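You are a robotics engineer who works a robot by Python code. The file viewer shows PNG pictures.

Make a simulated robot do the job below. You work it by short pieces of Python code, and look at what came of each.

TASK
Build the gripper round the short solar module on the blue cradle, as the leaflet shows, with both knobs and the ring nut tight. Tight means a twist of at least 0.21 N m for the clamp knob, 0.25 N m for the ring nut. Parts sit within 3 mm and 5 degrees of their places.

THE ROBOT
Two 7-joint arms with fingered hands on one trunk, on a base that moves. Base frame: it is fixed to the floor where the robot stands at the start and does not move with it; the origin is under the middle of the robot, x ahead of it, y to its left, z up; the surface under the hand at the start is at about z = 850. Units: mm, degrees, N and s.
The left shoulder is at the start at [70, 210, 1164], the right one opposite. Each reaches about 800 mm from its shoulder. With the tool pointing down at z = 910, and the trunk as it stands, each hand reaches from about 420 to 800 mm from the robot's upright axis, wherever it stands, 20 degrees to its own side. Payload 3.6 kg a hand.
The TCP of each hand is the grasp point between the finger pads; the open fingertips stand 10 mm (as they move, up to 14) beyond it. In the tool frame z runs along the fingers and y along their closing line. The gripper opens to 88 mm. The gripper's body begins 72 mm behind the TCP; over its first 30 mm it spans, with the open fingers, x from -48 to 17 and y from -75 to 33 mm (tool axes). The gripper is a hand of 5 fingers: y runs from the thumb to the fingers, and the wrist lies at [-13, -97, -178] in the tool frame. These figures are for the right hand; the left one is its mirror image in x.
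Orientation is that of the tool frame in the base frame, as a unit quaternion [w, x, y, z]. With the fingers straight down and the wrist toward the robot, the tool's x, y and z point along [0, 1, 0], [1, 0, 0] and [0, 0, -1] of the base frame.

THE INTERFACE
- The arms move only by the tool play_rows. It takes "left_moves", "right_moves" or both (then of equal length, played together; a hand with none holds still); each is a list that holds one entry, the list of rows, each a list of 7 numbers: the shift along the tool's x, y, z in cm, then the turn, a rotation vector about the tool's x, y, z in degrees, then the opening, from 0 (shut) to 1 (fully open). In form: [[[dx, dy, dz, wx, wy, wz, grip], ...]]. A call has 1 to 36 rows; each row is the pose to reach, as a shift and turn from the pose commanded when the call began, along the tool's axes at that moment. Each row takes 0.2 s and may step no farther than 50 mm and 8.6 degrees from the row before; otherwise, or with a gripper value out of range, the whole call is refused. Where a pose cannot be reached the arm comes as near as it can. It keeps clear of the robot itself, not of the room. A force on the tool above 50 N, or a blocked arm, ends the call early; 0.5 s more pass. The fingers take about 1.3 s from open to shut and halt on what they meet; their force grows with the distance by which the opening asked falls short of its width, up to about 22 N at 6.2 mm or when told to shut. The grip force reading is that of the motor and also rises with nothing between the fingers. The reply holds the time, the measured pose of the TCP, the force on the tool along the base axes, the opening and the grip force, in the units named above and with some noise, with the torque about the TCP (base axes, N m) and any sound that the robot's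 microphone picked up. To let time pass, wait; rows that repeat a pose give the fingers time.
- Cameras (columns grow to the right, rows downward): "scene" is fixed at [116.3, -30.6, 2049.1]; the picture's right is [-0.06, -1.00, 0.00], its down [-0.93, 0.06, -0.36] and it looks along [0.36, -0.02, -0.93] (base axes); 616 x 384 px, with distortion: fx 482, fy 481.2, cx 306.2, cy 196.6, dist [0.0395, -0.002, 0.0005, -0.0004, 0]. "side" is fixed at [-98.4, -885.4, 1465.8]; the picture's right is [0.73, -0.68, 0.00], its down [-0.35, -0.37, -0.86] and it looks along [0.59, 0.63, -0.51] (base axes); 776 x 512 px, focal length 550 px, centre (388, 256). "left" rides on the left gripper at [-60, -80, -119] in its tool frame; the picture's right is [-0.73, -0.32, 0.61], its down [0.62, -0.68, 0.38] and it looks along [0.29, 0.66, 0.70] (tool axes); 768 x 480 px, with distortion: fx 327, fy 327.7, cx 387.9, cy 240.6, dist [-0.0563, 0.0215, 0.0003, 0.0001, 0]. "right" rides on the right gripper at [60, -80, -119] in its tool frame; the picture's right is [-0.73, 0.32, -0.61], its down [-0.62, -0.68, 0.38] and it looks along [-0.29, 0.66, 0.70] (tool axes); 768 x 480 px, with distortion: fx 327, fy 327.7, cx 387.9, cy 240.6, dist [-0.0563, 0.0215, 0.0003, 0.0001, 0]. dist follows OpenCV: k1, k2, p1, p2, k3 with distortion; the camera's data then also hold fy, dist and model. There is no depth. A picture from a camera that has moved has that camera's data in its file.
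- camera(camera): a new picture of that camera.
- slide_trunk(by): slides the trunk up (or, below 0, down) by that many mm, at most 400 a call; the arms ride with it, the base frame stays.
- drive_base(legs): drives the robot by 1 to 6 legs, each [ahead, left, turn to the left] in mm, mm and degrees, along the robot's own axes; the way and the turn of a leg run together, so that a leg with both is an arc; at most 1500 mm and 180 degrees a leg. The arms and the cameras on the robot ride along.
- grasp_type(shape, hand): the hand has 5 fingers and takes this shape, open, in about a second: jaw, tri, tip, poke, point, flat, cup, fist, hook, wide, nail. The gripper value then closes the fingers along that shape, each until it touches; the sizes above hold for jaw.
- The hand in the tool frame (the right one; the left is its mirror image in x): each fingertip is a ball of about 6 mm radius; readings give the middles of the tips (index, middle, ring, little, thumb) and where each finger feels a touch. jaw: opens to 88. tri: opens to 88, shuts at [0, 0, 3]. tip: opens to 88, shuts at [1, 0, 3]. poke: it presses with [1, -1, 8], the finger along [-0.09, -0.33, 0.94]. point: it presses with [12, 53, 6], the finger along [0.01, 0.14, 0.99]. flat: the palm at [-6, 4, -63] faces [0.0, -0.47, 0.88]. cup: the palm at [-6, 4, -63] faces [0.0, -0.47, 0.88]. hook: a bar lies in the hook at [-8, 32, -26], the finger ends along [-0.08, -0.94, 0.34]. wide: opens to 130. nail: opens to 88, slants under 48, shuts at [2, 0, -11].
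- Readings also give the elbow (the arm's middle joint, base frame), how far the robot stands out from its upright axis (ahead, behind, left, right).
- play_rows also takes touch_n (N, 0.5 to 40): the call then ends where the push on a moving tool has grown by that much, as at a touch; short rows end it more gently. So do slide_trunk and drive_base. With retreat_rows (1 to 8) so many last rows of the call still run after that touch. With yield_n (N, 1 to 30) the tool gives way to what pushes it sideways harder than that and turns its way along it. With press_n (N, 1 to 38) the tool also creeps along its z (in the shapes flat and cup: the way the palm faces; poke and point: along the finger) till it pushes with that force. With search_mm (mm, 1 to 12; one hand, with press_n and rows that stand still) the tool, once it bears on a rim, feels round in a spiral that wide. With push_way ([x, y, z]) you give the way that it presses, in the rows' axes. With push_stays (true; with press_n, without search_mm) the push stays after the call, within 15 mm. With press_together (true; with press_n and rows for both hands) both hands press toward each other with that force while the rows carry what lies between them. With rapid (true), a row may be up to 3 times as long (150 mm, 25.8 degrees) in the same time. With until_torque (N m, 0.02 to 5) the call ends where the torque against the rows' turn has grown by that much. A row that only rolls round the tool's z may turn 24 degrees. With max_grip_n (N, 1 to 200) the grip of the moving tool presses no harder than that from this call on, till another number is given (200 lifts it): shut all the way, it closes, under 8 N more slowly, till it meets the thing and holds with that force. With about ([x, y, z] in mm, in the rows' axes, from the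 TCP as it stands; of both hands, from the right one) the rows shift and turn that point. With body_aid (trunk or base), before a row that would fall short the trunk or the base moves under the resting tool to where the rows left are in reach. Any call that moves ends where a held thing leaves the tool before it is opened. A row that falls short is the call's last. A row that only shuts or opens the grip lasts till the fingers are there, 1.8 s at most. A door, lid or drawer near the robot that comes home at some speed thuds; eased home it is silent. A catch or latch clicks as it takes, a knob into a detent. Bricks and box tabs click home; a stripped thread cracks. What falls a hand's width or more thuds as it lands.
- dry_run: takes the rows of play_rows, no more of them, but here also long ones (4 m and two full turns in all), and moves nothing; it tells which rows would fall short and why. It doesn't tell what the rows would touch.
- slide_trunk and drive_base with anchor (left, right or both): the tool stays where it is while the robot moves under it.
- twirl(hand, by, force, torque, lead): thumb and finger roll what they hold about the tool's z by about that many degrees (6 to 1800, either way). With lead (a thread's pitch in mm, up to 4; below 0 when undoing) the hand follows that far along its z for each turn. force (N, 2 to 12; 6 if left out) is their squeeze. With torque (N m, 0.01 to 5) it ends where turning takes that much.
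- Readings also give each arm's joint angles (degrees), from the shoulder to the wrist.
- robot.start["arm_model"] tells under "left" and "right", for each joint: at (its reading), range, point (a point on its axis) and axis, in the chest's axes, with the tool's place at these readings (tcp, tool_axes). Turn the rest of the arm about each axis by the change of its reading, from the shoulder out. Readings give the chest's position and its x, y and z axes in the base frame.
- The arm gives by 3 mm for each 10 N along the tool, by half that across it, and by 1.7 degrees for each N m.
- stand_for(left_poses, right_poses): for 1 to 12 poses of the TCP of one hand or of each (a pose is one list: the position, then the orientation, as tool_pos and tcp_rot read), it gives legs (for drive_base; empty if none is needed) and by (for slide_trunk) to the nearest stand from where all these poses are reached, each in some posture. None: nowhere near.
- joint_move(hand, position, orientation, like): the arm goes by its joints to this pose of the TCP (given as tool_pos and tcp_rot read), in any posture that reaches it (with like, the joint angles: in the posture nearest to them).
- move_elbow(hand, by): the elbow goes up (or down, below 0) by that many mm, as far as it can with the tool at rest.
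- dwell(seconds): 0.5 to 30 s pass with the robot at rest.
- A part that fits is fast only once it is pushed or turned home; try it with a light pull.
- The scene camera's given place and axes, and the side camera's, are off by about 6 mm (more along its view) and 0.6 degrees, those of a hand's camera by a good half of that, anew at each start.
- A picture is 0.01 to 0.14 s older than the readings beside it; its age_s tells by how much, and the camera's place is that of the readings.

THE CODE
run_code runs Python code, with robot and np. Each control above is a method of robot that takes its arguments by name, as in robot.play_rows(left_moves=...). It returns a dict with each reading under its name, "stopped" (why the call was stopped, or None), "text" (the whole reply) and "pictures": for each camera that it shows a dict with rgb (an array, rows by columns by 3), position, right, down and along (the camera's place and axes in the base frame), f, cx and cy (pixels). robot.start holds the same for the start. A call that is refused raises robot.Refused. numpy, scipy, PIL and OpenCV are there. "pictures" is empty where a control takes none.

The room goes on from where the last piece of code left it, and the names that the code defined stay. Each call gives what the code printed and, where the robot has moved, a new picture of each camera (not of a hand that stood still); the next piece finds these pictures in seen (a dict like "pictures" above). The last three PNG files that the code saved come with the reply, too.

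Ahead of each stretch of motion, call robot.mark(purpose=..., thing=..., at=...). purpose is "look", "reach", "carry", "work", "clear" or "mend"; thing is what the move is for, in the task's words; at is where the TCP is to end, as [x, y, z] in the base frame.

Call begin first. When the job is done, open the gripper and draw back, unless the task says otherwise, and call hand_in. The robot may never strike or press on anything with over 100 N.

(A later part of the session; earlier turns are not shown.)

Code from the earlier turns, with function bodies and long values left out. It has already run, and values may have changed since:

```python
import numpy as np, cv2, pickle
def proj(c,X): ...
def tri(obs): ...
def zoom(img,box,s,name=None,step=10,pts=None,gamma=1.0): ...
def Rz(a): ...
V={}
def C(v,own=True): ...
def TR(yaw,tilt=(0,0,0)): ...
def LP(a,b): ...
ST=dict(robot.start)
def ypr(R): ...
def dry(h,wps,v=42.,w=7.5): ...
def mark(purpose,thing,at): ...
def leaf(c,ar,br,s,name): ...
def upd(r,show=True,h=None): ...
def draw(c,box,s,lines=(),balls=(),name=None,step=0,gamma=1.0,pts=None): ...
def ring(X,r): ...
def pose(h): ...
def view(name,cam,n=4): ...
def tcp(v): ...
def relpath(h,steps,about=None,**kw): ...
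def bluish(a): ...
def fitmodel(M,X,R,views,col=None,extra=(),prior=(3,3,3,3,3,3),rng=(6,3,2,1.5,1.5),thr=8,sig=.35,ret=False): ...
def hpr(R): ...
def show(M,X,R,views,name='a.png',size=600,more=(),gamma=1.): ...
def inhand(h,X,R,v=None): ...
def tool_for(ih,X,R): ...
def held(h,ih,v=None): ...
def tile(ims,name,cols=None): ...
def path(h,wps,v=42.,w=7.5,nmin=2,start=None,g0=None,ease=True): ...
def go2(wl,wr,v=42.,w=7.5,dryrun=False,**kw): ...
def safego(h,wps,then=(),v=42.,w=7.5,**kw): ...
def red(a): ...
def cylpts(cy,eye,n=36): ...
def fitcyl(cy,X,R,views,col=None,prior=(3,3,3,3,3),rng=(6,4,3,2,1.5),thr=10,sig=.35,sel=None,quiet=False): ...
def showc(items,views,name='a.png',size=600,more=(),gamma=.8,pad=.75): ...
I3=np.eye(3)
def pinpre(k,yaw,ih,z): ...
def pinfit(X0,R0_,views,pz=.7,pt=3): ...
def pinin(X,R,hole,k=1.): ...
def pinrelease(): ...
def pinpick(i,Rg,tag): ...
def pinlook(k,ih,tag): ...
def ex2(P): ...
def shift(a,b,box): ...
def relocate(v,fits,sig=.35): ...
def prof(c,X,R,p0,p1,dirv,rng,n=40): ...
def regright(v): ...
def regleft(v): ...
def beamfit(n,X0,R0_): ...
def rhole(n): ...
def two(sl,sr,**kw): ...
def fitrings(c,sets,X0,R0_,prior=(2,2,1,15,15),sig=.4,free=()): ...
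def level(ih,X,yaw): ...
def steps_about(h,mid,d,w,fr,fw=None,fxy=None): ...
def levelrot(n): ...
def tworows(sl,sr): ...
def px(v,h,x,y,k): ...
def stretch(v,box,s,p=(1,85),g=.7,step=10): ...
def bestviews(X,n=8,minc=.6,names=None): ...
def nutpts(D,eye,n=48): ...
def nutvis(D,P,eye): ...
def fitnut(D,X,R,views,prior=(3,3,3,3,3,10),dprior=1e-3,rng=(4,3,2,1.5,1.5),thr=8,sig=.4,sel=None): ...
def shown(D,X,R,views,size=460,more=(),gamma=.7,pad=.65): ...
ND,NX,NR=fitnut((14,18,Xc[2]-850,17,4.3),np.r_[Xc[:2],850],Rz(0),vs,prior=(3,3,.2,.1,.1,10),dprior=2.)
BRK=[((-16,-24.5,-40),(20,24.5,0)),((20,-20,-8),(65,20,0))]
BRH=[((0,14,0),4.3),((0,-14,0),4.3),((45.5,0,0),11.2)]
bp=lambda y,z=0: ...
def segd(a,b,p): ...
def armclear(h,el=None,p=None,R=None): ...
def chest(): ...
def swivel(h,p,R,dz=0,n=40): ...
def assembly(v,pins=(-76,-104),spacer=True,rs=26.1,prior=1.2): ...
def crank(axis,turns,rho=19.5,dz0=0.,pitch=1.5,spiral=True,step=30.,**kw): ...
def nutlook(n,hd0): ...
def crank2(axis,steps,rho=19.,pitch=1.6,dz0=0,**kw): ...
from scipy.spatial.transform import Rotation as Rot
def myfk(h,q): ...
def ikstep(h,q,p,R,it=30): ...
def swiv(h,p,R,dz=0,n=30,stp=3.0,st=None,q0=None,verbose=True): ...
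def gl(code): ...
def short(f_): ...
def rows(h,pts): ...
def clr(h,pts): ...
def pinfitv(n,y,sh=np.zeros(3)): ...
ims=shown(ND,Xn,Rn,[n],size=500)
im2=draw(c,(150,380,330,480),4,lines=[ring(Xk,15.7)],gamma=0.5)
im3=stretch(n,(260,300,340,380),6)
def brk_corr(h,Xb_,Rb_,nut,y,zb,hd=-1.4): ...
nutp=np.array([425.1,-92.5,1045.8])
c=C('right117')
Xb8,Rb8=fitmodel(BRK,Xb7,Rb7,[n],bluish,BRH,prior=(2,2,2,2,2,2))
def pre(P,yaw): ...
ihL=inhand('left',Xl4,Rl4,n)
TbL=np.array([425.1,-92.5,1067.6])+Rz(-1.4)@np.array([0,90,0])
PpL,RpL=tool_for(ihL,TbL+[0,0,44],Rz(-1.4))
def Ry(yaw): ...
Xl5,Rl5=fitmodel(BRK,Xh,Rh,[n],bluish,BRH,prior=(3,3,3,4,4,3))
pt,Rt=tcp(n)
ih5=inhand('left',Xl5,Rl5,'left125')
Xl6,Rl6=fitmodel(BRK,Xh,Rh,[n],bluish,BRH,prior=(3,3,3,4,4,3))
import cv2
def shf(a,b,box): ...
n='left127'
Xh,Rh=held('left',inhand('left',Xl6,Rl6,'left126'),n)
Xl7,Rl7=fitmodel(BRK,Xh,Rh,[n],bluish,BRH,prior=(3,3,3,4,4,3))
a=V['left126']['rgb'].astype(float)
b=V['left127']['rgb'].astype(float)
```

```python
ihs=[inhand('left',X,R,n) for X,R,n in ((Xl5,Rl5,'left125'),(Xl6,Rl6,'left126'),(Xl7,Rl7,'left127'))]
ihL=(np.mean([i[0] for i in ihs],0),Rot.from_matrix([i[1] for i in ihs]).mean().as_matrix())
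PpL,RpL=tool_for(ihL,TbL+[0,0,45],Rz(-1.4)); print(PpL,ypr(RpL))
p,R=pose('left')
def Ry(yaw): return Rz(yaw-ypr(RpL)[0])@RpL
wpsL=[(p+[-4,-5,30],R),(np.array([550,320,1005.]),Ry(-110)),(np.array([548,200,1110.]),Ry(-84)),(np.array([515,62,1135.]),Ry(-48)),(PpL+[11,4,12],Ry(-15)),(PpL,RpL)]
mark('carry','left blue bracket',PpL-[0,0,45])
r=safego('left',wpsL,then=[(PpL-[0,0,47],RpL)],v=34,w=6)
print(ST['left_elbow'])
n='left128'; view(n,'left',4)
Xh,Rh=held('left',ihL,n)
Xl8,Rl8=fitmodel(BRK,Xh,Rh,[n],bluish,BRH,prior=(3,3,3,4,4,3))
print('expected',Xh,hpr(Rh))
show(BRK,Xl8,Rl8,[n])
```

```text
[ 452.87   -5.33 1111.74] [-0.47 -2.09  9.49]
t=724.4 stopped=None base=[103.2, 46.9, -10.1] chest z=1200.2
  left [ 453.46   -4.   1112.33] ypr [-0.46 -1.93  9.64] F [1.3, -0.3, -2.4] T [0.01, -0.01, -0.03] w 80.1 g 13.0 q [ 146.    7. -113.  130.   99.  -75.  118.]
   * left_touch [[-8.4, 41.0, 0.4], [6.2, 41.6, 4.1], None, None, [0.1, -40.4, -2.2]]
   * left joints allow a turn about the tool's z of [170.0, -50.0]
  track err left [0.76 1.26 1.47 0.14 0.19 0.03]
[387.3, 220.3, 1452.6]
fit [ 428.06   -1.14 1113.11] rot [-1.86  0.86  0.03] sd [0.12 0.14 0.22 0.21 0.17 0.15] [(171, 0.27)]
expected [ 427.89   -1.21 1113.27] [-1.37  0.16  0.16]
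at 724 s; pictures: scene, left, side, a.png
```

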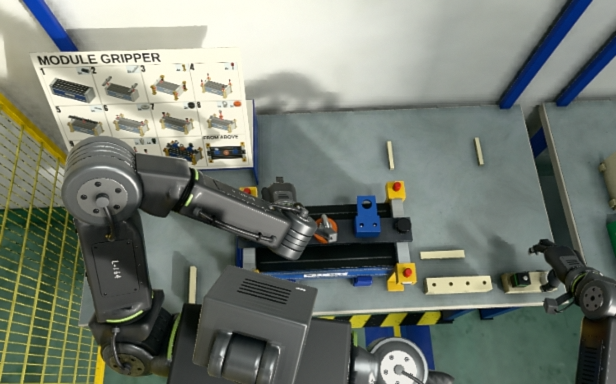

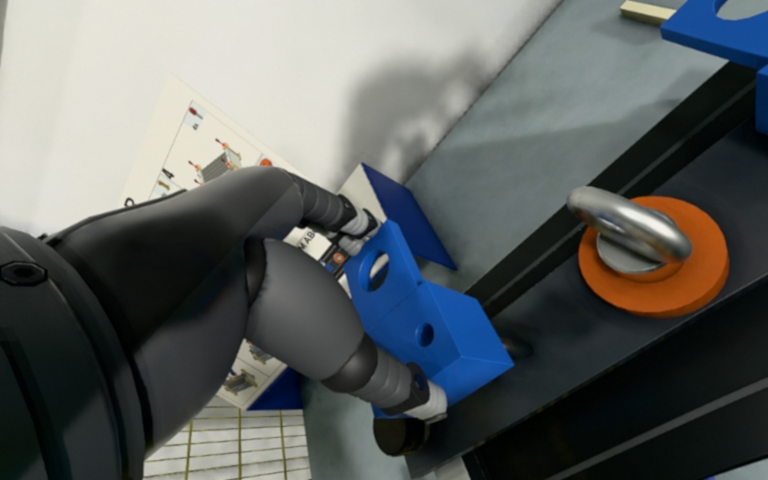

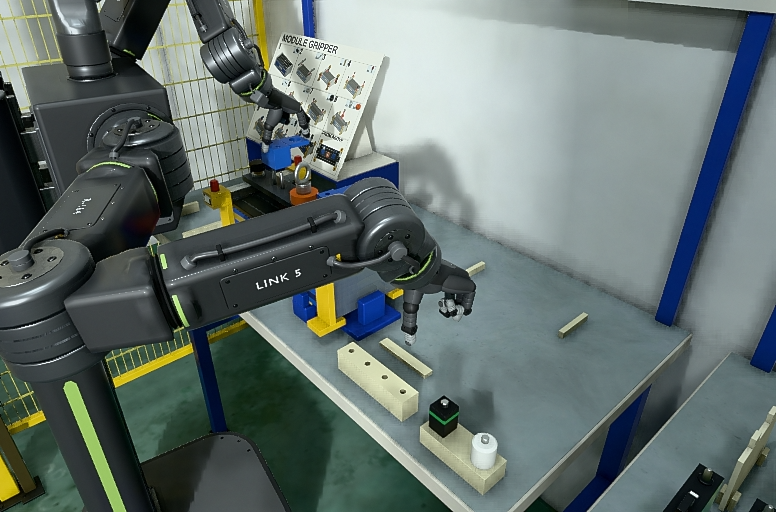

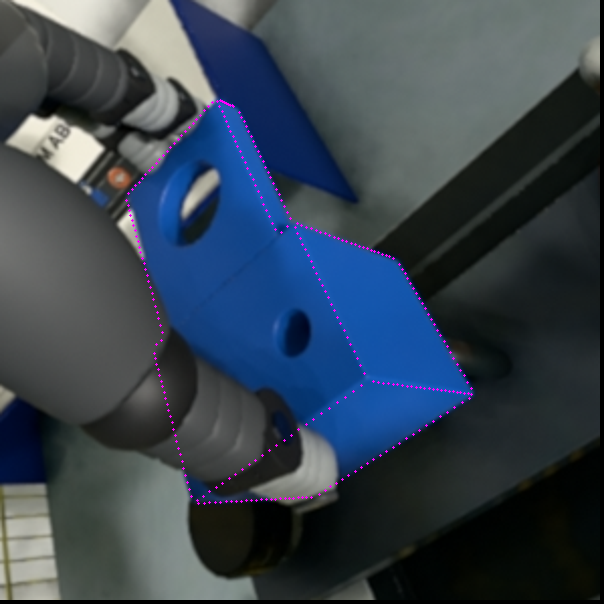

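```python
n='left128'
D_,XnL,RnL=fitnut(ND,nutp,Rz(14.5),[n],prior=(4,4,0.02,0.1,0.1,3))
D_,XnL2,RnL2=fitnut(ND,XnL,RnL,[n],prior=(4,4,2,0.1,0.1,3))
org=lambda a:(a[...,0].astype(float)-a[...,2])
Xs,Rs_=fitcyl([(26.1,-17,0)],np.array([XnL[0],XnL[1],1044.6]),I3,[n],col=org,prior=(4,4,0.02,0.02,0.02),rng=(6,4,2,1.5))
Xs2,_=fitcyl([(26.1,-17,0)],Xs,I3,[n],col=org,prior=(4,4,2,0.02,0.02),rng=(3,2,1.5))
pb=XnL+Rz(-1.4)@np.array([0,76,0]); pb[2]=1027.6
Xp1,_=fitcyl([(3.9,0,12)],pb,I3,[n],prior=(3,3,0.02,0.02,0.02),rng=(3,2,1.5),thr=4)
print(pb)
ims=shown(ND,XnL,RnL,[n],size=500)
c=C(n)
im2=draw(c,(490,320,550,380),8,lines=[ring(pb,3.9),ring(pb+[0,0,12],3.9)],gamma=0.45)
im3=draw(c,(560,180,750,330),3,lines=[ring(Xs,26.1),ring(Xs-[0,0,17],26.1)],gamma=0.7)
tile(ims+[im2,im3],'a.png',3)
print(brk_corr('left',Xl8,Rl8,XnL,90,1064))
```

```text
nut [ 425.48  -93.01 1045.8 ] [13.85  0.04  0.02] D [13.91 17.51 36.52 16.99  4.26] sd [0.09 0.06 0.02 0.08 0.1  0.39] [107]
nut [ 425.11  -92.88 1047.13] [13.94  0.01  0.02] D [13.91 17.51 36.52 16.99  4.26] sd [0.16 0.07 0.48 0.09 0.1  0.33] [108]
Traceback (most recent call last):
  File "code225", line 5, in <module>
    Xs,Rs_=fitcyl([(26.1,-17,0)],np.array([XnL[0],XnL[1],1044.6]),I3,[n],col=org,prior=(4,4,0.02,0.02,0.02),rng=(6,4,2,1.5))
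           ~~~~~~^^^^^^^^^^^^^^^^^^^^^^^^^^^^^^^^^^^^^^^^^^^^^^^^^^^^^^^^^^^^^^^^^^^^^^^^^^^^^^^^^^^^^^^^^^^^^^^^^^^^^^^^^^^
TypeError: ufunc 'bitwise_or' not supported for the input types, and the inputs could not be safely coerced to any supported types according to the casting rule ''safe''
at 724 s; pictures: none, as the robot has not moved
```

```python
org=lambda a:(a[...,0]>1.5*a[...,1])&(a[...,0]>2.5*a[...,2])&(a[...,0]>50)
Xs,Rs_=fitcyl([(26.1,-17,0)],np.array([XnL[0],XnL[1],1044.6]),I3,[n],col=org,prior=(4,4,0.02,0.02,0.02),rng=(6,4,2,1.5))
Xs2,_=fitcyl([(26.1,-17,0)],Xs,I3,[n],col=org,prior=(4,4,2,0.02,0.02),rng=(3,2,1.5))
pb=XnL+Rz(-1.4)@np.array([0,76,0]); pb[2]=1027.6
print(pb)
ims=shown(ND,XnL,RnL,[n],size=500)
c=C(n)
im2=draw(c,(490,320,550,380),8,lines=[ring(pb,3.9),ring(pb+[0,0,12],3.9)],gamma=0.45)
im3=draw(c,(560,180,750,330),3,lines=[ring(Xs,26.1),ring(Xs-[0,0,17],26.1)],gamma=0.7)
tile(ims+[im2,im3],'a.png',3)
print(brk_corr('left',Xl8,Rl8,XnL,90,1064))
```

```text
cyl [ 426.36  -92.49 1044.6 ] tilt [-0. -0.] sd [0.06 0.06 0.02 0.02 0.02] [(66, 0.29)]
cyl [ 426.24  -92.43 1045.41] tilt [-0. -0.] sd [0.08 0.06 0.31 0.02 0.02] [(66, 0.14)]
[ 427.33  -17.03 1027.6 ]
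(array([ 428.04,   -0.54, 1073.12]), array([-0.36, -2.5 , -9.12]), array([-0.86, -0.04,  0.46]))
at 724 s; pictures: a.png
```

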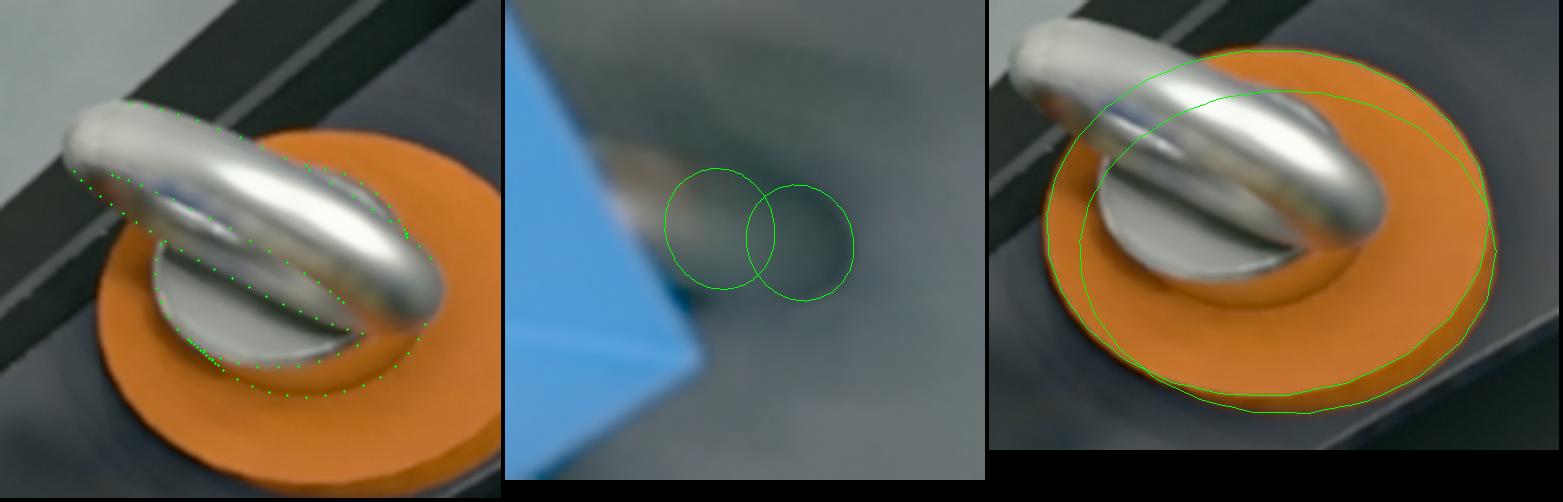

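```python
nutL=np.array([425.7,-92.9,1045.8])
bot,d,w=brk_corr('left',Xl8,Rl8,nutL,90,1064.5); print(bot,d,w)
mid=bot-tcp('left128')[0]+pose('left')[0]
r=relpath('left',steps_about('left',mid,d,w*0.8,[0.35,0.7,1,1],fxy=[0.6,1,1,1]),touch_n=3)
n='left129'; view(n,'left',4)
Xh,Rh=held('left',inhand('left',Xl8,Rl8,'left128'),n)
Xl9,Rl9=fitmodel(BRK,Xh,Rh,[n],bluish,BRH,prior=(2,2,2,2,2,2))
D_,XnL,RnL=fitnut(ND,nutL,Rz(14),[n],prior=(3,3,0.02,0.1,0.1,2))
pb=XnL+Rz(-1.4)@np.array([0.2,76,0]); pb[2]=1027.6
c=C(n); u=proj(c,pb)[0].astype(int)
im2=draw(c,(u[0]-40,u[1]-30,u[0]+20,u[1]+30),10,lines=[ring(pb,3.9),ring(pb+[0,0,14],3.9)],gamma=0.45)
tile([im2],'a.png')
print(brk_corr('left',Xl9,Rl9,XnL+[0.2,0,0],90,1061.6))
```

```text
[ 428.04   -0.54 1073.12] [-0.14 -2.39 -8.62] [-0.86 -0.04  0.46]
t=725.5 stopped=None base=[103.2, 46.9, -10.1] chest z=1199.7
  left [ 454.24   -5.38 1103.55] ypr [ 0.07 -1.83  9.  ] F [-0.7, -0.1, -1.0] T [0.0, -0.03, 0.0] w 80.1 g 13.6 q [ 149.    5. -116.  130.   99.  -70.  119.]
   * left_touch [[-7.8, 41.7, 0.1], [7.6, 40.8, 3.8], None, None, [-0.2, -41.6, -2.1]]
   * left joints allow a turn about the tool's z of [170.0, -50.0]
  track err left [1.51 1.42 0.11 0.18 0.27 0.19]
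fit [ 428.97   -3.63 1103.56] rot [-0.47 -0.38  0.13] sd [0.11 0.14 0.23 0.21 0.17 0.16] [(171, 0.31)]
nut [ 425.8   -92.47 1045.8 ] [14.03  0.03  0.02] D [13.91 17.51 36.52 16.99  4.26] sd [0.09 0.06 0.02 0.08 0.1  0.36] [109]
(array([ 428.87,   -3.9 , 1063.56]), array([-0.67,  1.4 , -1.96]), array([ 0.38, -0.13, -0.93]))
at 725 s; pictures: scene, left, side, a.png
```

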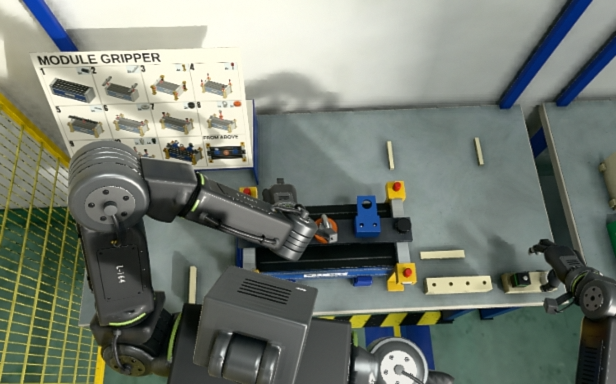

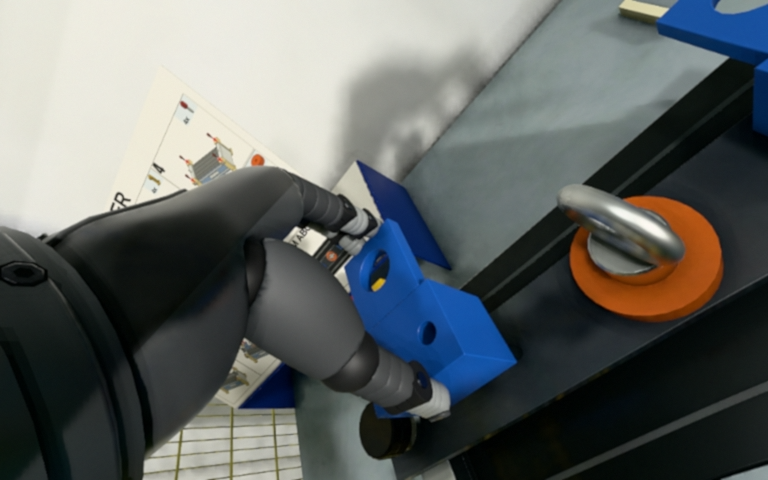

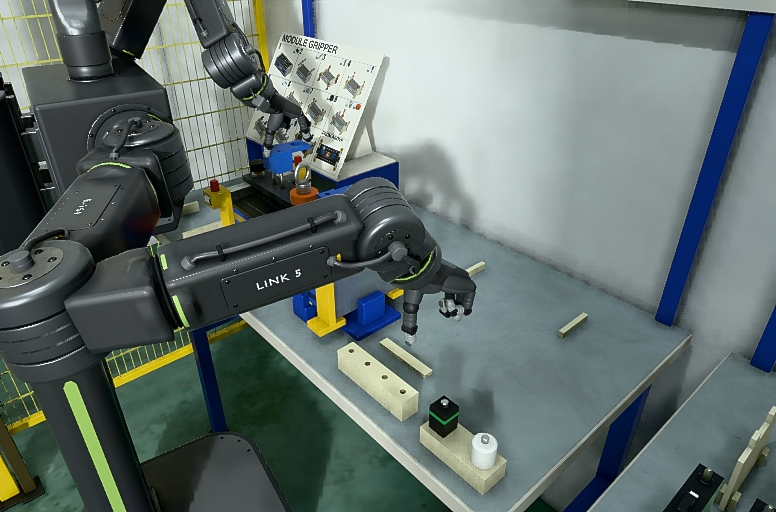

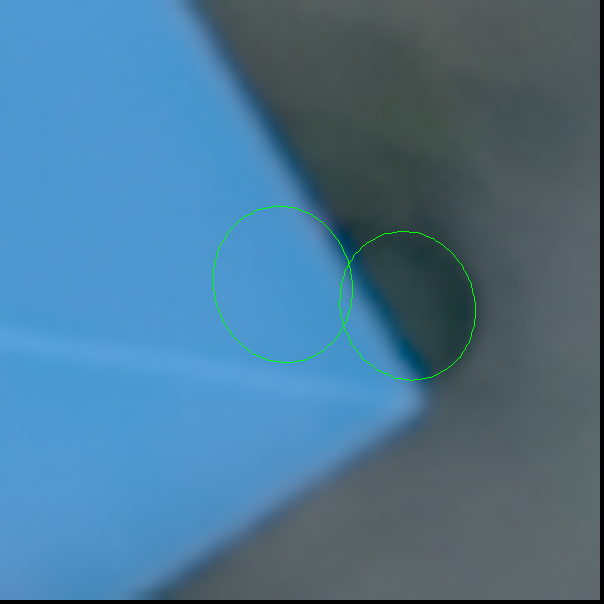

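```python
d=np.array([-0.5,0.9,-38.5])
fr=[0.03,0.09,0.17,0.28,0.41,0.54,0.66,0.78,0.88,0.95,1.0]
r=relpath('left',[(d*[1,1,f],(0.1,0,-0.4)) for f in fr],touch_n=5)
n='left130'; view(n,'left',4)
Xh,Rh=held('left',inhand('left',Xl9,Rl9,'left129'),n)
Xl10,Rl10=fitmodel(BRK,Xh,Rh,[n],bluish,BRH,prior=(2,2,3,3,3,3))
show(BRK,Xl10,Rl10,[n])
```

```text
t=728.8 stopped=stopped in row 11 (left hand): the force on the tool changed by as much as was asked; the commanded pose now lies on the row's line, as far along as the tool got base=[103.2, 46.9, -10.1] chest z=1199.7
  left [ 453.01   -5.98 1066.91] ypr [-0.47 -1.83  9.06] F [-0.7, 0.8, -0.4] T [-0.04, -0.05, 0.02] w 80.1 g 12.9 q [ 145.    1. -119.  132.   93.  -68.  126.]
   * left_touch [[-7.1, 41.1, 0.0], [6.8, 41.3, 4.1], None, None, [-0.3, -40.9, -2.2]]
   * left joints allow a turn about the tool's z of [180.0, -50.0]
   * stopped in row 11 (left hand) the force on the tool changed by as much as was asked; the commanded pose now lies on the row's line, as far along as the tool got
fit [ 427.83   -3.88 1067.66] rot [-1.1  -0.    0.02] sd [0.14 0.17 0.27 0.26 0.2  0.18] [(165, 0.3)]
at 729 s; pictures: scene, left, side, a.png
```

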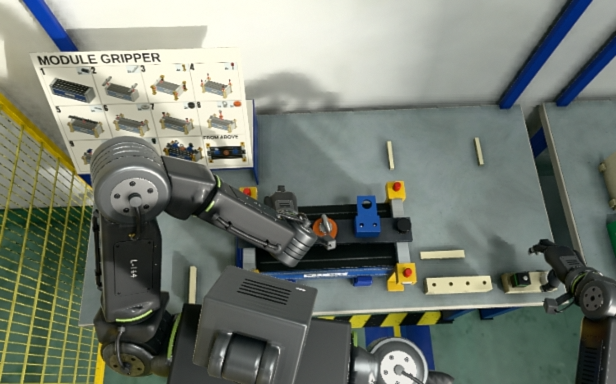

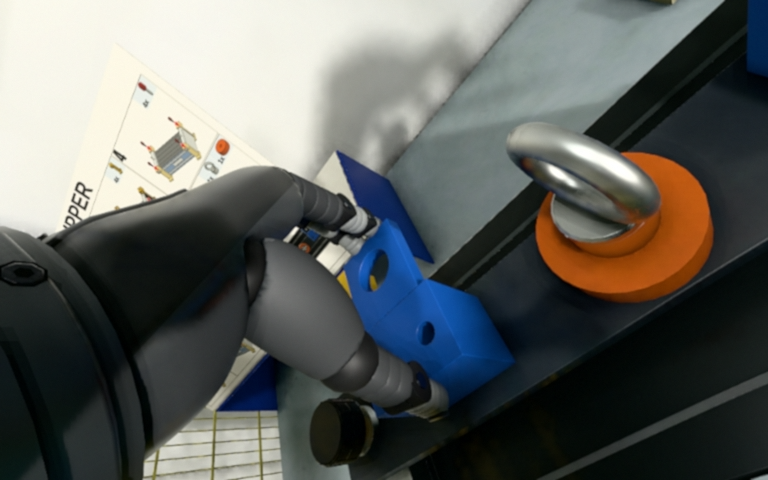

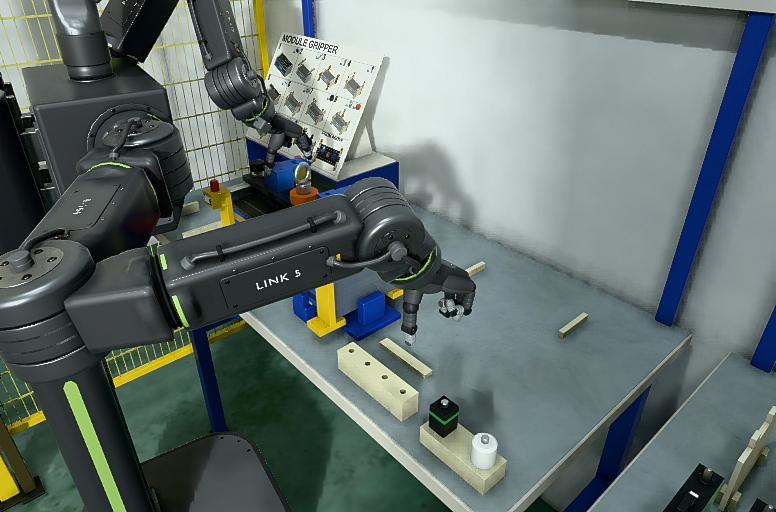

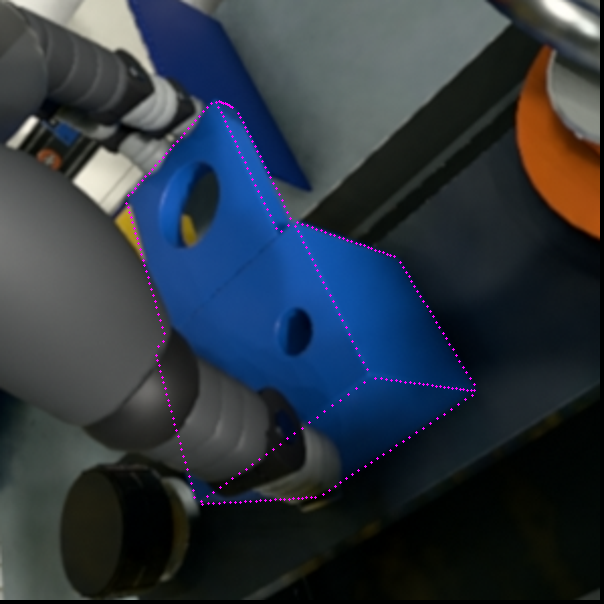

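```python
p,R=pose('left')
PrL=np.array([520,215,1135.])
mark('clear','left blue bracket',PrL)
r=relpath('left',[((0,0,0),(0,0,0),1.0),((0,0,6),(0,0,0),1.0),((0,0,20),(0,0,0),1.0)])
p,R=pose('left')
wl=[(p+[12,8,28],Rz(-8)@R),(np.array([510,70,1140.]),TR(-42,(0,5,0))),(PrL,TR(-82))]
r=safego('left',wl)
n='left131'; view(n,'left',4); view('scene131','scene',4); view('side131','side',4)
Xl11,Rl11=fitmodel(BRK,Xl10,Rl10,[n],bluish,BRH,prior=(2,2,2,2,2,2))
show(BRK,Xl11,Rl11,[n])
```

```text
t=730.6 stopped=None base=[103.2, 46.9, -10.1] chest z=1199.7
  left [ 453.31   -5.21 1087.49] ypr [-0.49 -1.83  9.08] F [0.3, 0.4, 0.1] T [0.0, 0.0, 0.01] w 81.1 g 0.0 q [ 147.    3. -117.  131.   96.  -70.  122.]
   * left joints allow a turn about the tool's z of [170.0, -50.0]
  track err left [ 0.31  0.78  0.58  0.02 -0.   -0.02]
t=734.4 stopped=None base=[103.2, 46.9, -10.1] chest z=1200.6
  left [ 519.72  216.28 1132.68] ypr [-82.03  -0.28  -0.  ] F [0.1, 0.0, -0.3] T [0.0, 0.03, -0.02] w 85.5 g 0.1 q [ 135.   80. -116.  123.  124.  -69.  -31.]
   * left joints allow a turn about the tool's z of [50.0, -130.0]
  track err left [-0.22  1.38 -2.22 -0.27 -0.03 -0.04]
fit [ 427.53   -1.55 1069.08] rot [-1.4  -0.49 -0.03] sd [0.11 0.72 0.47 0.28 0.34 0.41] [(205, 0.21)]
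at 734 s; pictures: scene, left, side, a.png
```

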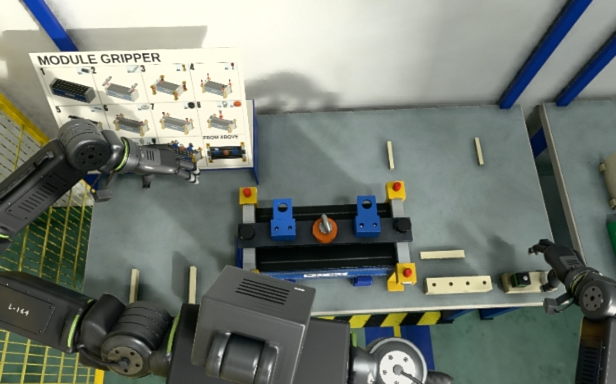

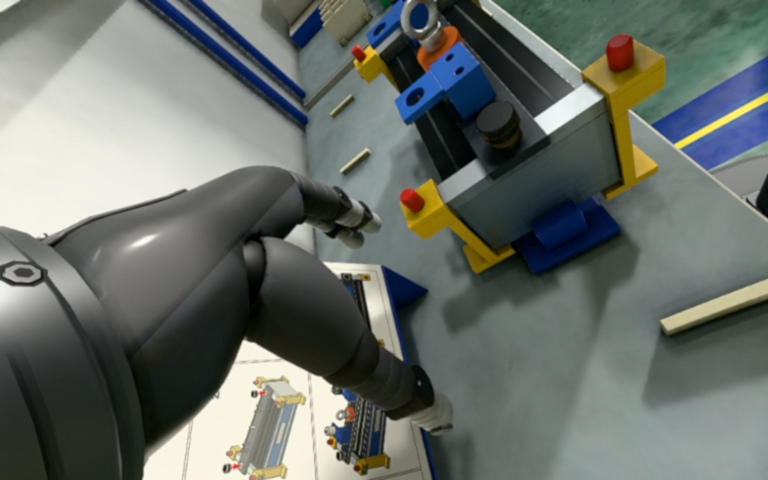

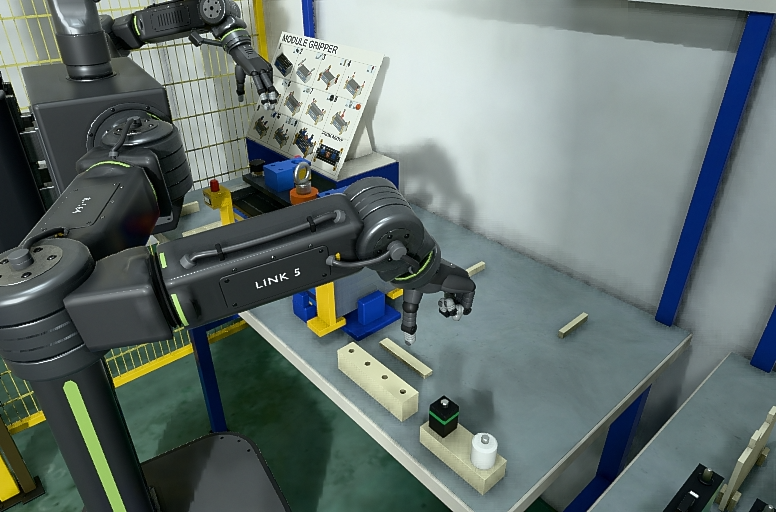

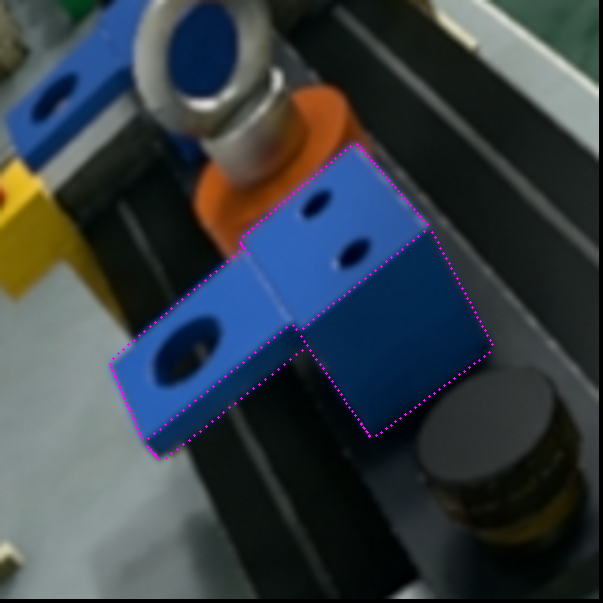

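```python
ims=[]
for a in (0.38,0.63,0.88):
    X=LP(np.array(a),np.array(0.15))
    bv=bestviews(X,4); print(a,[(b[0],b[1]) for b in bv])
    ims.append(leaf(C(bv[0][1]),(a-0.13,a+0.13),(0.0,0.32),5,None))
tile(ims,'a.png',3)
tile([zoom(V['right121']['rgb'],(230,315,390,445),5,gamma=0.7),zoom(V['right120']['rgb'],(0,255,150,450),4,gamma=0.9),zoom(V['scene118']['rgb'],(490,255,570,305),8) ],'b.png',2)
```

```text
0.38 [(0.52, 'left122'), (0.58, 'left121'), (0.8, 'left78'), (0.84, 'left61')]
0.63 [(0.76, 'left61'), (0.79, 'left122'), (0.79, 'left124'), (0.79, 'left125')]
0.88 [(0.62, 'right86'), (0.62, 'right87'), (0.63, 'right85'), (0.64, 'right84')]
at 734 s; pictures: a.png, b.png
```

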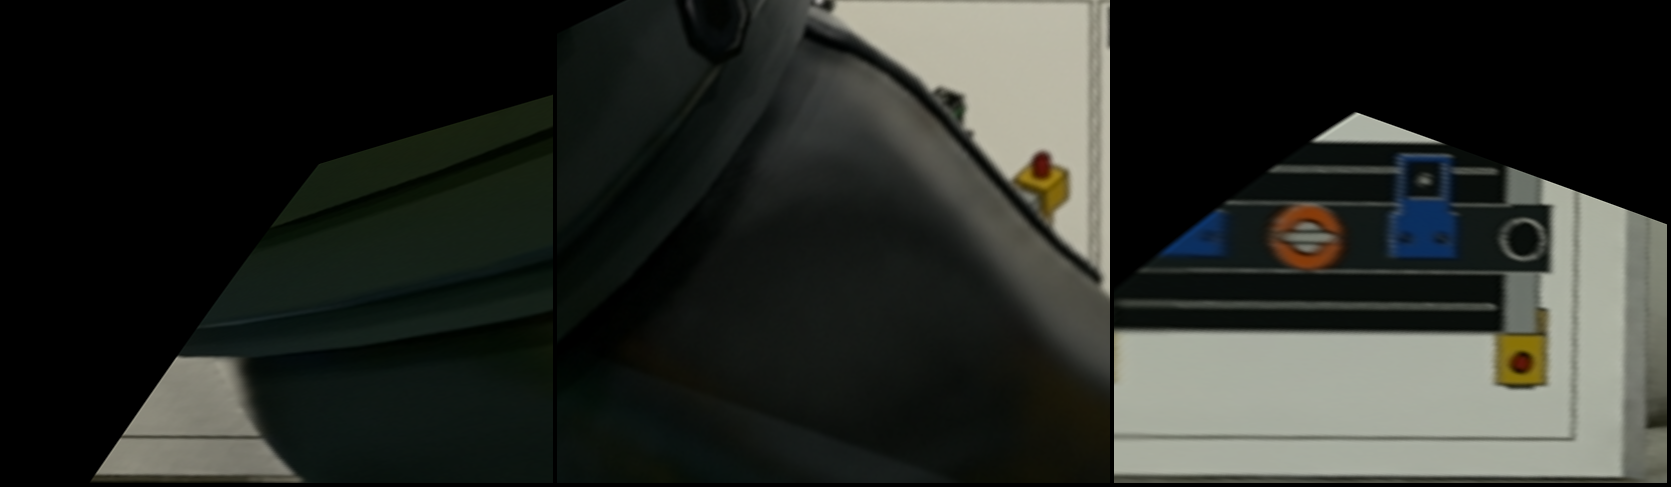

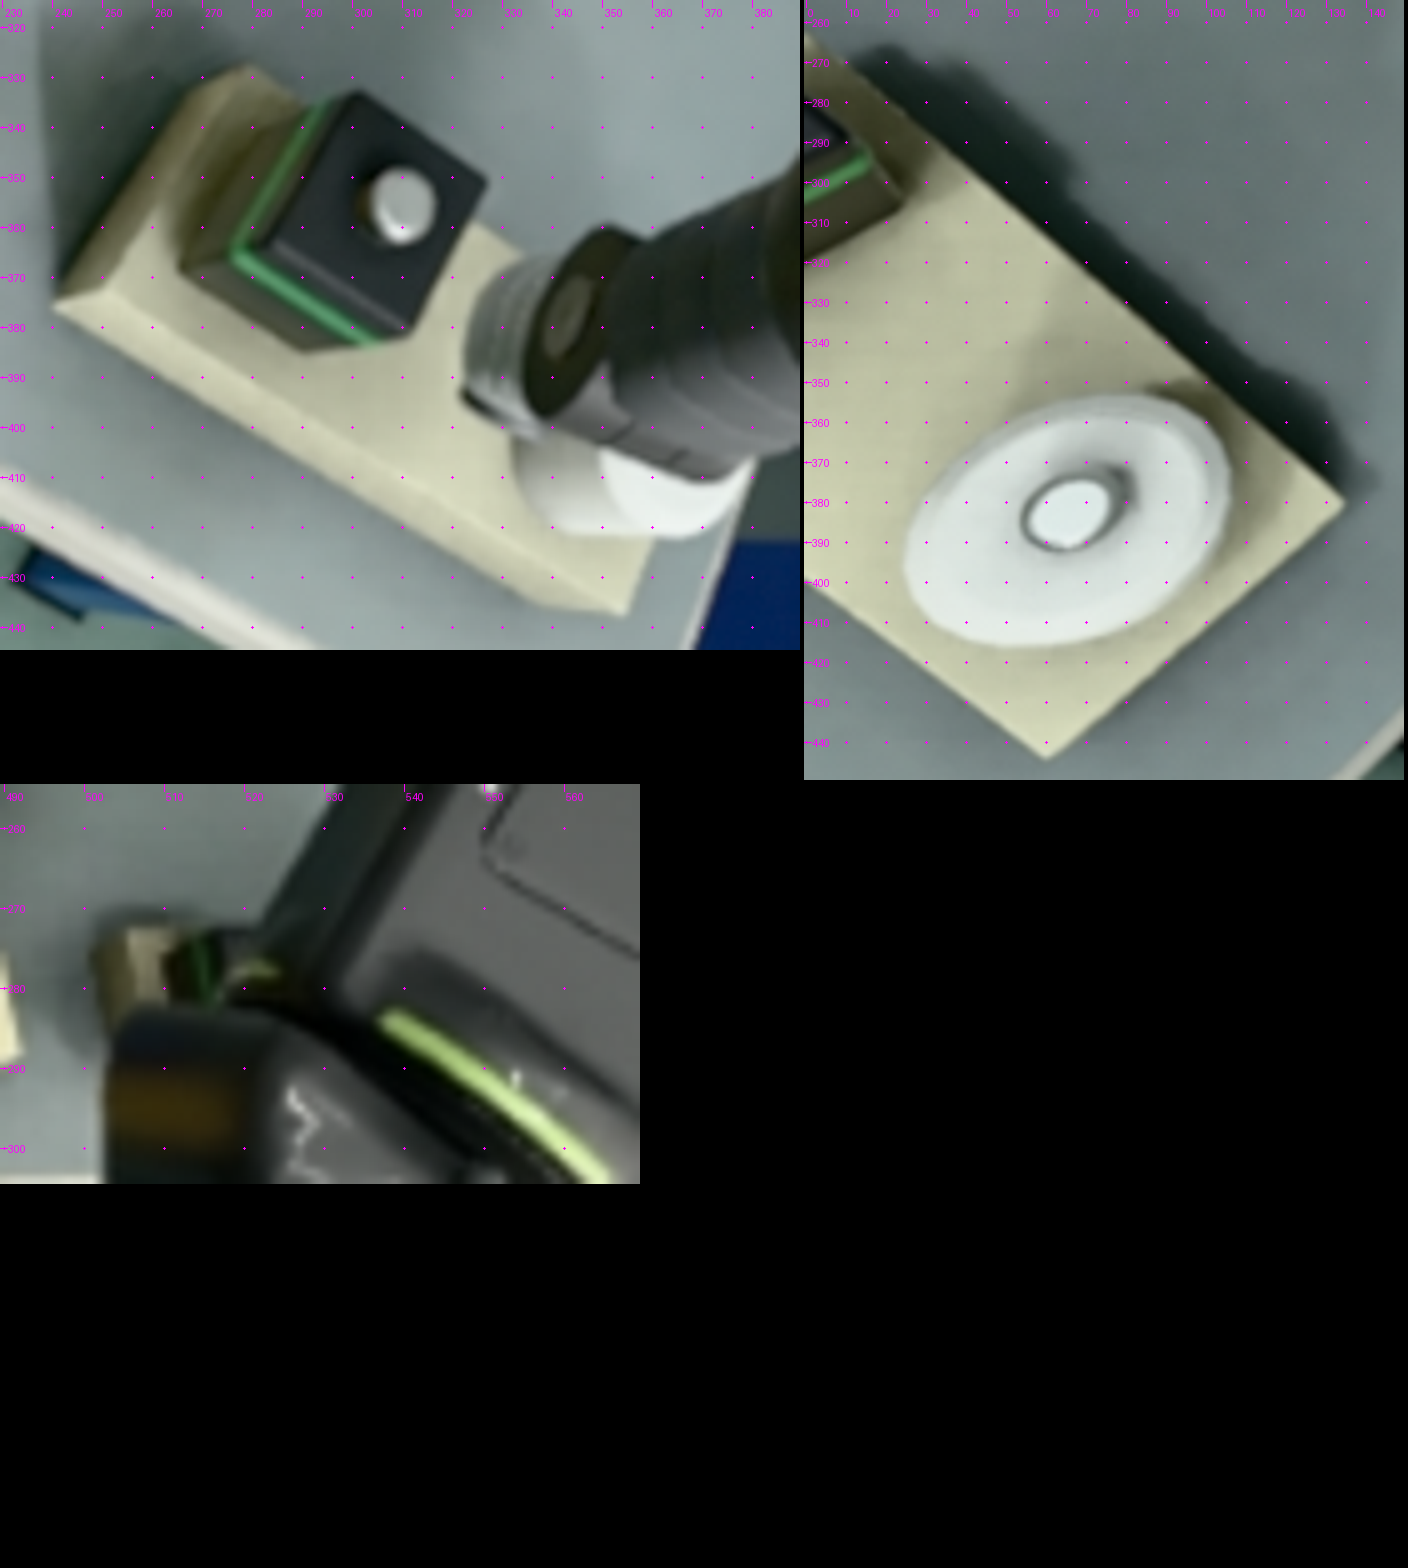

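```python
c1=C('right121'); c0=C('right120'); cs=C('side118')
print('sq conn',tri([(c1,(310.3,355.8)),(cs,(444.3,401.5))]))
print('wh conn',tri([(c0,(64.8,383)),(cs,(484.5,438.5))]))
for a,b in (((301.5,332.6),(443.3,395)),((327.2,351),(458.6,406)),((311.7,381.6),(444,416.5)),((284.4,362.7),(429.5,404.5)),((290,385),(442.7,437.5)),((265,368.5),(428.3,425.5))):
    print(tri([(c1,a),(cs,b)]))
print('holder',tri([(c1,(354.7,437.3)),(c0,(60,444)),(cs,(484,479))]),tri([(c0,(135,380.7)),(cs,(506.5,460))]),tri([(c1,(251,372)),(cs,(419.3,426))]))
bv=[b for b in bestviews(np.array([312,-590,910.]),400,minc=0.3) if not b[1].startswith(('side','scene'))][:10]; print(bv)
```

```text
sq conn (array([ 315.87, -551.09,  927.62]), array([ 0., -0., -0.,  0.]))
wh conn (array([ 313.82, -620.32,  917.3 ]), array([ 0.17,  0.11, -0.52, -0.15]))
(array([ 329.54, -537.89,  920.72]), array([-0.15,  0.1 ,  0.27, -0.17]))
(array([ 329.19, -564.86,  920.29]), array([ 0.06, -0.04, -0.11,  0.07]))
(array([ 302.3 , -564.2 ,  920.43]), array([-0.25,  0.16,  0.47, -0.26]))
(array([ 303.14, -537.57,  921.31]), array([-0.26,  0.15,  0.52, -0.26]))
(array([ 302.09, -563.82,  880.11]), array([ 0.06, -0.04, -0.11,  0.05]))
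(array([ 302.54, -537.24,  881.23]), array([-0.06,  0.03,  0.12, -0.05]))
holder (array([ 292.37, -642.04,  879.98]), array([-0.23, -0.29,  0.01,  0.26,  0.22, -0.2 ])) (array([ 336.01, -643.18,  878.92]), array([ 0.08,  0.03, -0.17, -0.02])) (array([ 294.87, -528.91,  879.78]), array([-0.4 ,  0.21,  0.79, -0.31]))
[(0.91, 'right121', array([336., 387.]), 60), (1.36, 'right33s', array([464., 429.]), 48), (1.36, 'right34s', array([464., 429.]), 48), (1.36, 'right36s', array([464., 429.]), 48), (1.36, 'right38s', array([464., 429.]), 48), (1.43, 'left7b', array([401.,  67.]), 27), (1.44, 'left7', array([403.,  69.]), 28), (1.48, 'left6', array([425.,  86.]), 32), (1.93, 'right2', array([279., 461.]), 67), (2.41, 'left10', array([358.,  26.]), 19)]
at 734 s; pictures: none, as the robot has not moved
```

```python
SQ=[((-13.5,-13.5,-40.5),(13.5,13.5,0))]
Xq,Rq=fitmodel(SQ,np.array([315.9,-551.1,920.5]),Rz(-1),['right121','side118'],None,(),prior=(2,2,1,0.3,0.3,3),rng=(3,2,1.5,1.5))
show(SQ,Xq,Rq,['right121','side118'],name='a.png',size=500)
for r_ in (15.5,16,16.5,17):
    o=fitcyl([(r_,-30,0)],np.array([313.8,-620.3,910.3]),I3,['right120','side118'],prior=(2,2,1,0.1,0.1),rng=(3,2,1.5))
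WH=[(16.2,-30,0),(4.5,0,7)]
Xw,Rw=fitcyl(WH[:1],np.array([313.8,-620.3,910.3]),I3,['right120','side118'],prior=(2,2,1,0.1,0.1),rng=(3,2,1.5))
showc([(WH,Xw,Rw)],['right120','side118','right121'],'b.png',size=500)
HR=Xb8+Rb8@np.array([45.5,0,0]); print('right hole',HR)
Gq=Xq+[0,0,-14]
w_=[(Gq+[0,0,35],TR(-1),0.55),(Gq,TR(-1),0.5),(Gq+[0,0,50],TR(-1)),(np.array([370,-470,1070.]),TR(25)),(np.array([440,-310,1135.]),TR(62)),(HR+[0,0,26+38],TR(87.5)),(HR+[0,0,26],TR(87.5))]
r=dry('right',w_)
```

```text
fit [ 315.74 -551.09  920.6 ] rot [-0.34 -0.05  0.12] sd [0.15 0.14 0.26 0.26 0.24 0.6 ] [(93, 0.37), (88, 0.19)]
cyl [ 314.47 -621.12  910.4 ] tilt [0.04 0.01] sd [0.06 0.08 0.3  0.1  0.1 ] [(89, 0.29), (95, 0.33)]
cyl [ 314.55 -620.43  909.58] tilt [0.06 0.03] sd [0.06 0.08 0.29 0.1  0.1 ] [(89, 0.24), (81, 0.23)]
cyl [ 314.54 -619.6   909.54] tilt [0.03 0.02] sd [0.07 0.08 0.34 0.1  0.1 ] [(74, 0.22), (84, 0.36)]
cyl [ 314.53 -618.72  909.2 ] tilt [0.02 0.02] sd [0.07 0.09 0.42 0.1  0.1 ] [(70, 0.19), (84, 0.52)]
cyl [ 314.54 -620.1   909.55] tilt [0.05 0.02] sd [0.06 0.08 0.31 0.1  0.1 ] [(85, 0.32), (88, 0.28)]
right hole [ 469.59 -186.13 1067.83]
21 rows: every row is in reach
right fingertips at the last pose, as now bent (base frame): [[463.0, -147.0, 1089.0], [477.0, -148.0, 1090.0], [489.0, -191.0, 1140.0], [499.0, -193.0, 1145.0], [467.0, -222.0, 1090.0]]
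at 734 s; pictures: scene, side, a.png, b.png
```

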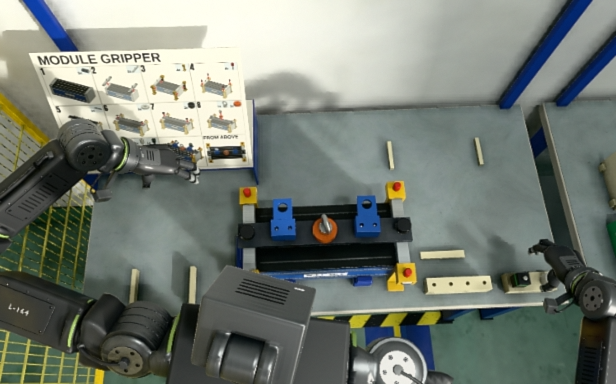

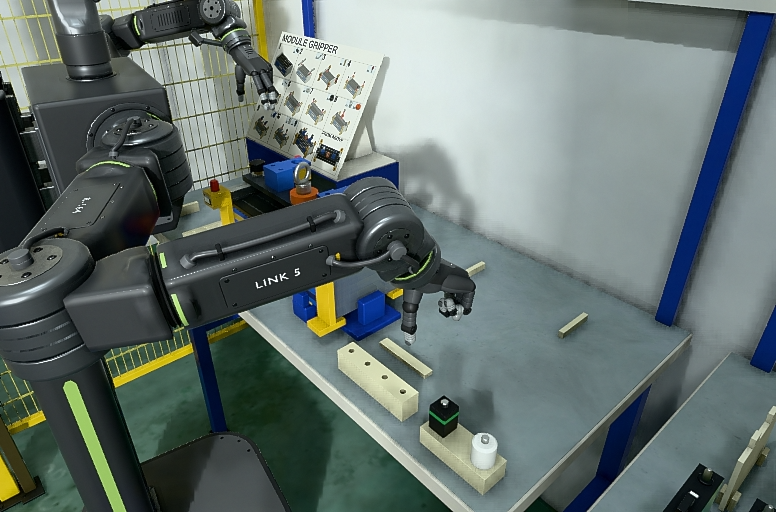

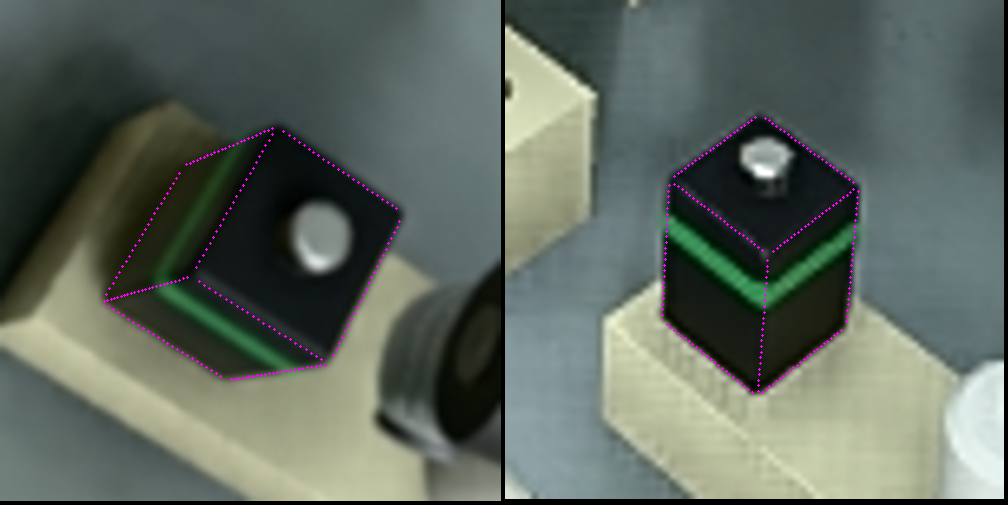

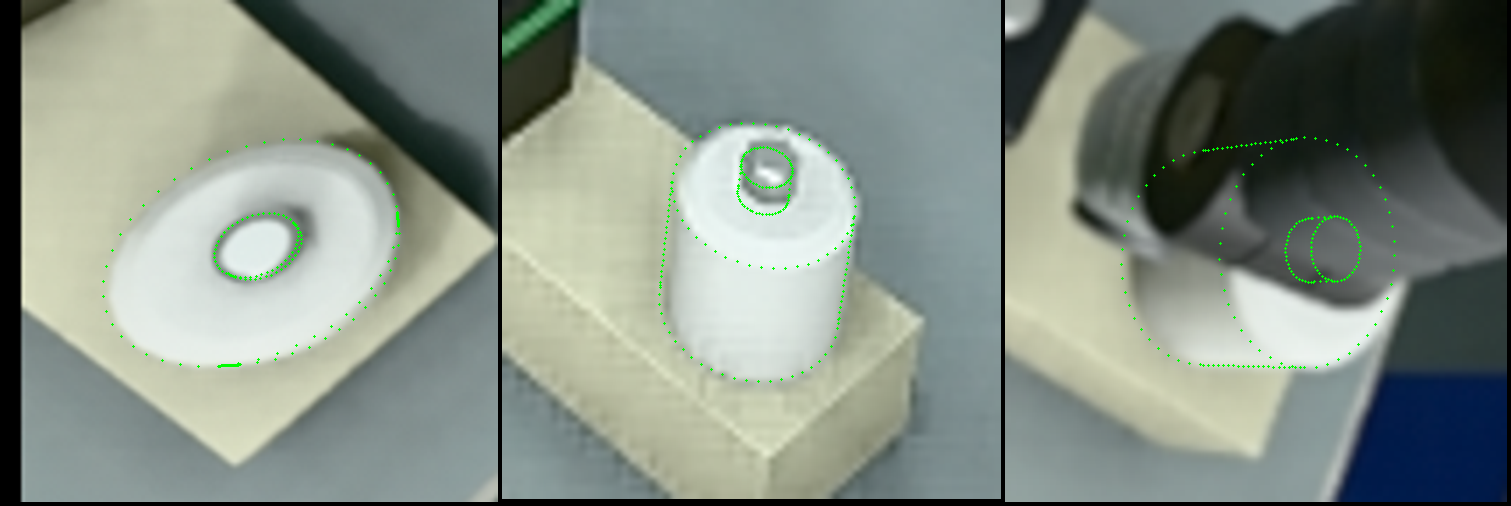

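```python
Gq=Xq+[0.4,0.4,-15]
mark('reach','square sensor',Gq)
r=safego('right',[(Gq+[0,2,50],TR(-0.4),0.6),(Gq,TR(-0.4),0.52)])
print(ST['right_fingertips'])
n='right132'; view(n,'right',4)
Xq2,Rq2=fitmodel(SQ,Xq,Rq,[n],None,(),prior=(2,2,1,0.3,0.3,2),rng=(5,3,2,1.5,1.5))
pt,Rt=tcp(n); print('TCP in sensor',Rq2.T@(pt-Xq2), ypr(Rt))
show(SQ,Xq2,Rq2,[n],gamma=0.7)
```

```text
t=736.0 stopped=None base=[103.2, 46.9, -10.1] chest z=1198.2
  right [ 317.32 -549.95  904.89] ypr [-0.09 -0.08  0.1 ] F [-0.2, -0.4, 0.3] T [0.0, -0.02, 0.03] w 46.2 g 0.1 q [  95.  117. -114.  104.  104.  -39.  -34.]
   * right joints allow a turn about the tool's z of [10.0, -70.0]
  track err right [ 1.18  0.74 -0.71  0.1  -0.08  0.31]
[[7.0, 29.0, 4.5], [-6.3, 29.0, 2.6], [-20.4, -5.5, -45.9], [-30.7, -7.0, -52.3], [0.7, -29.4, 3.0]]
fit [ 316.   -550.62  920.63] rot [-0.89 -0.07  0.2 ] sd [0.39 0.29 0.52 0.29 0.28 0.76] [(59, 0.65)]
TCP in sensor [  1.37   0.72 -15.74] [-0.09 -0.08  0.1 ]
at 736 s; pictures: scene, right, side, a.png
```

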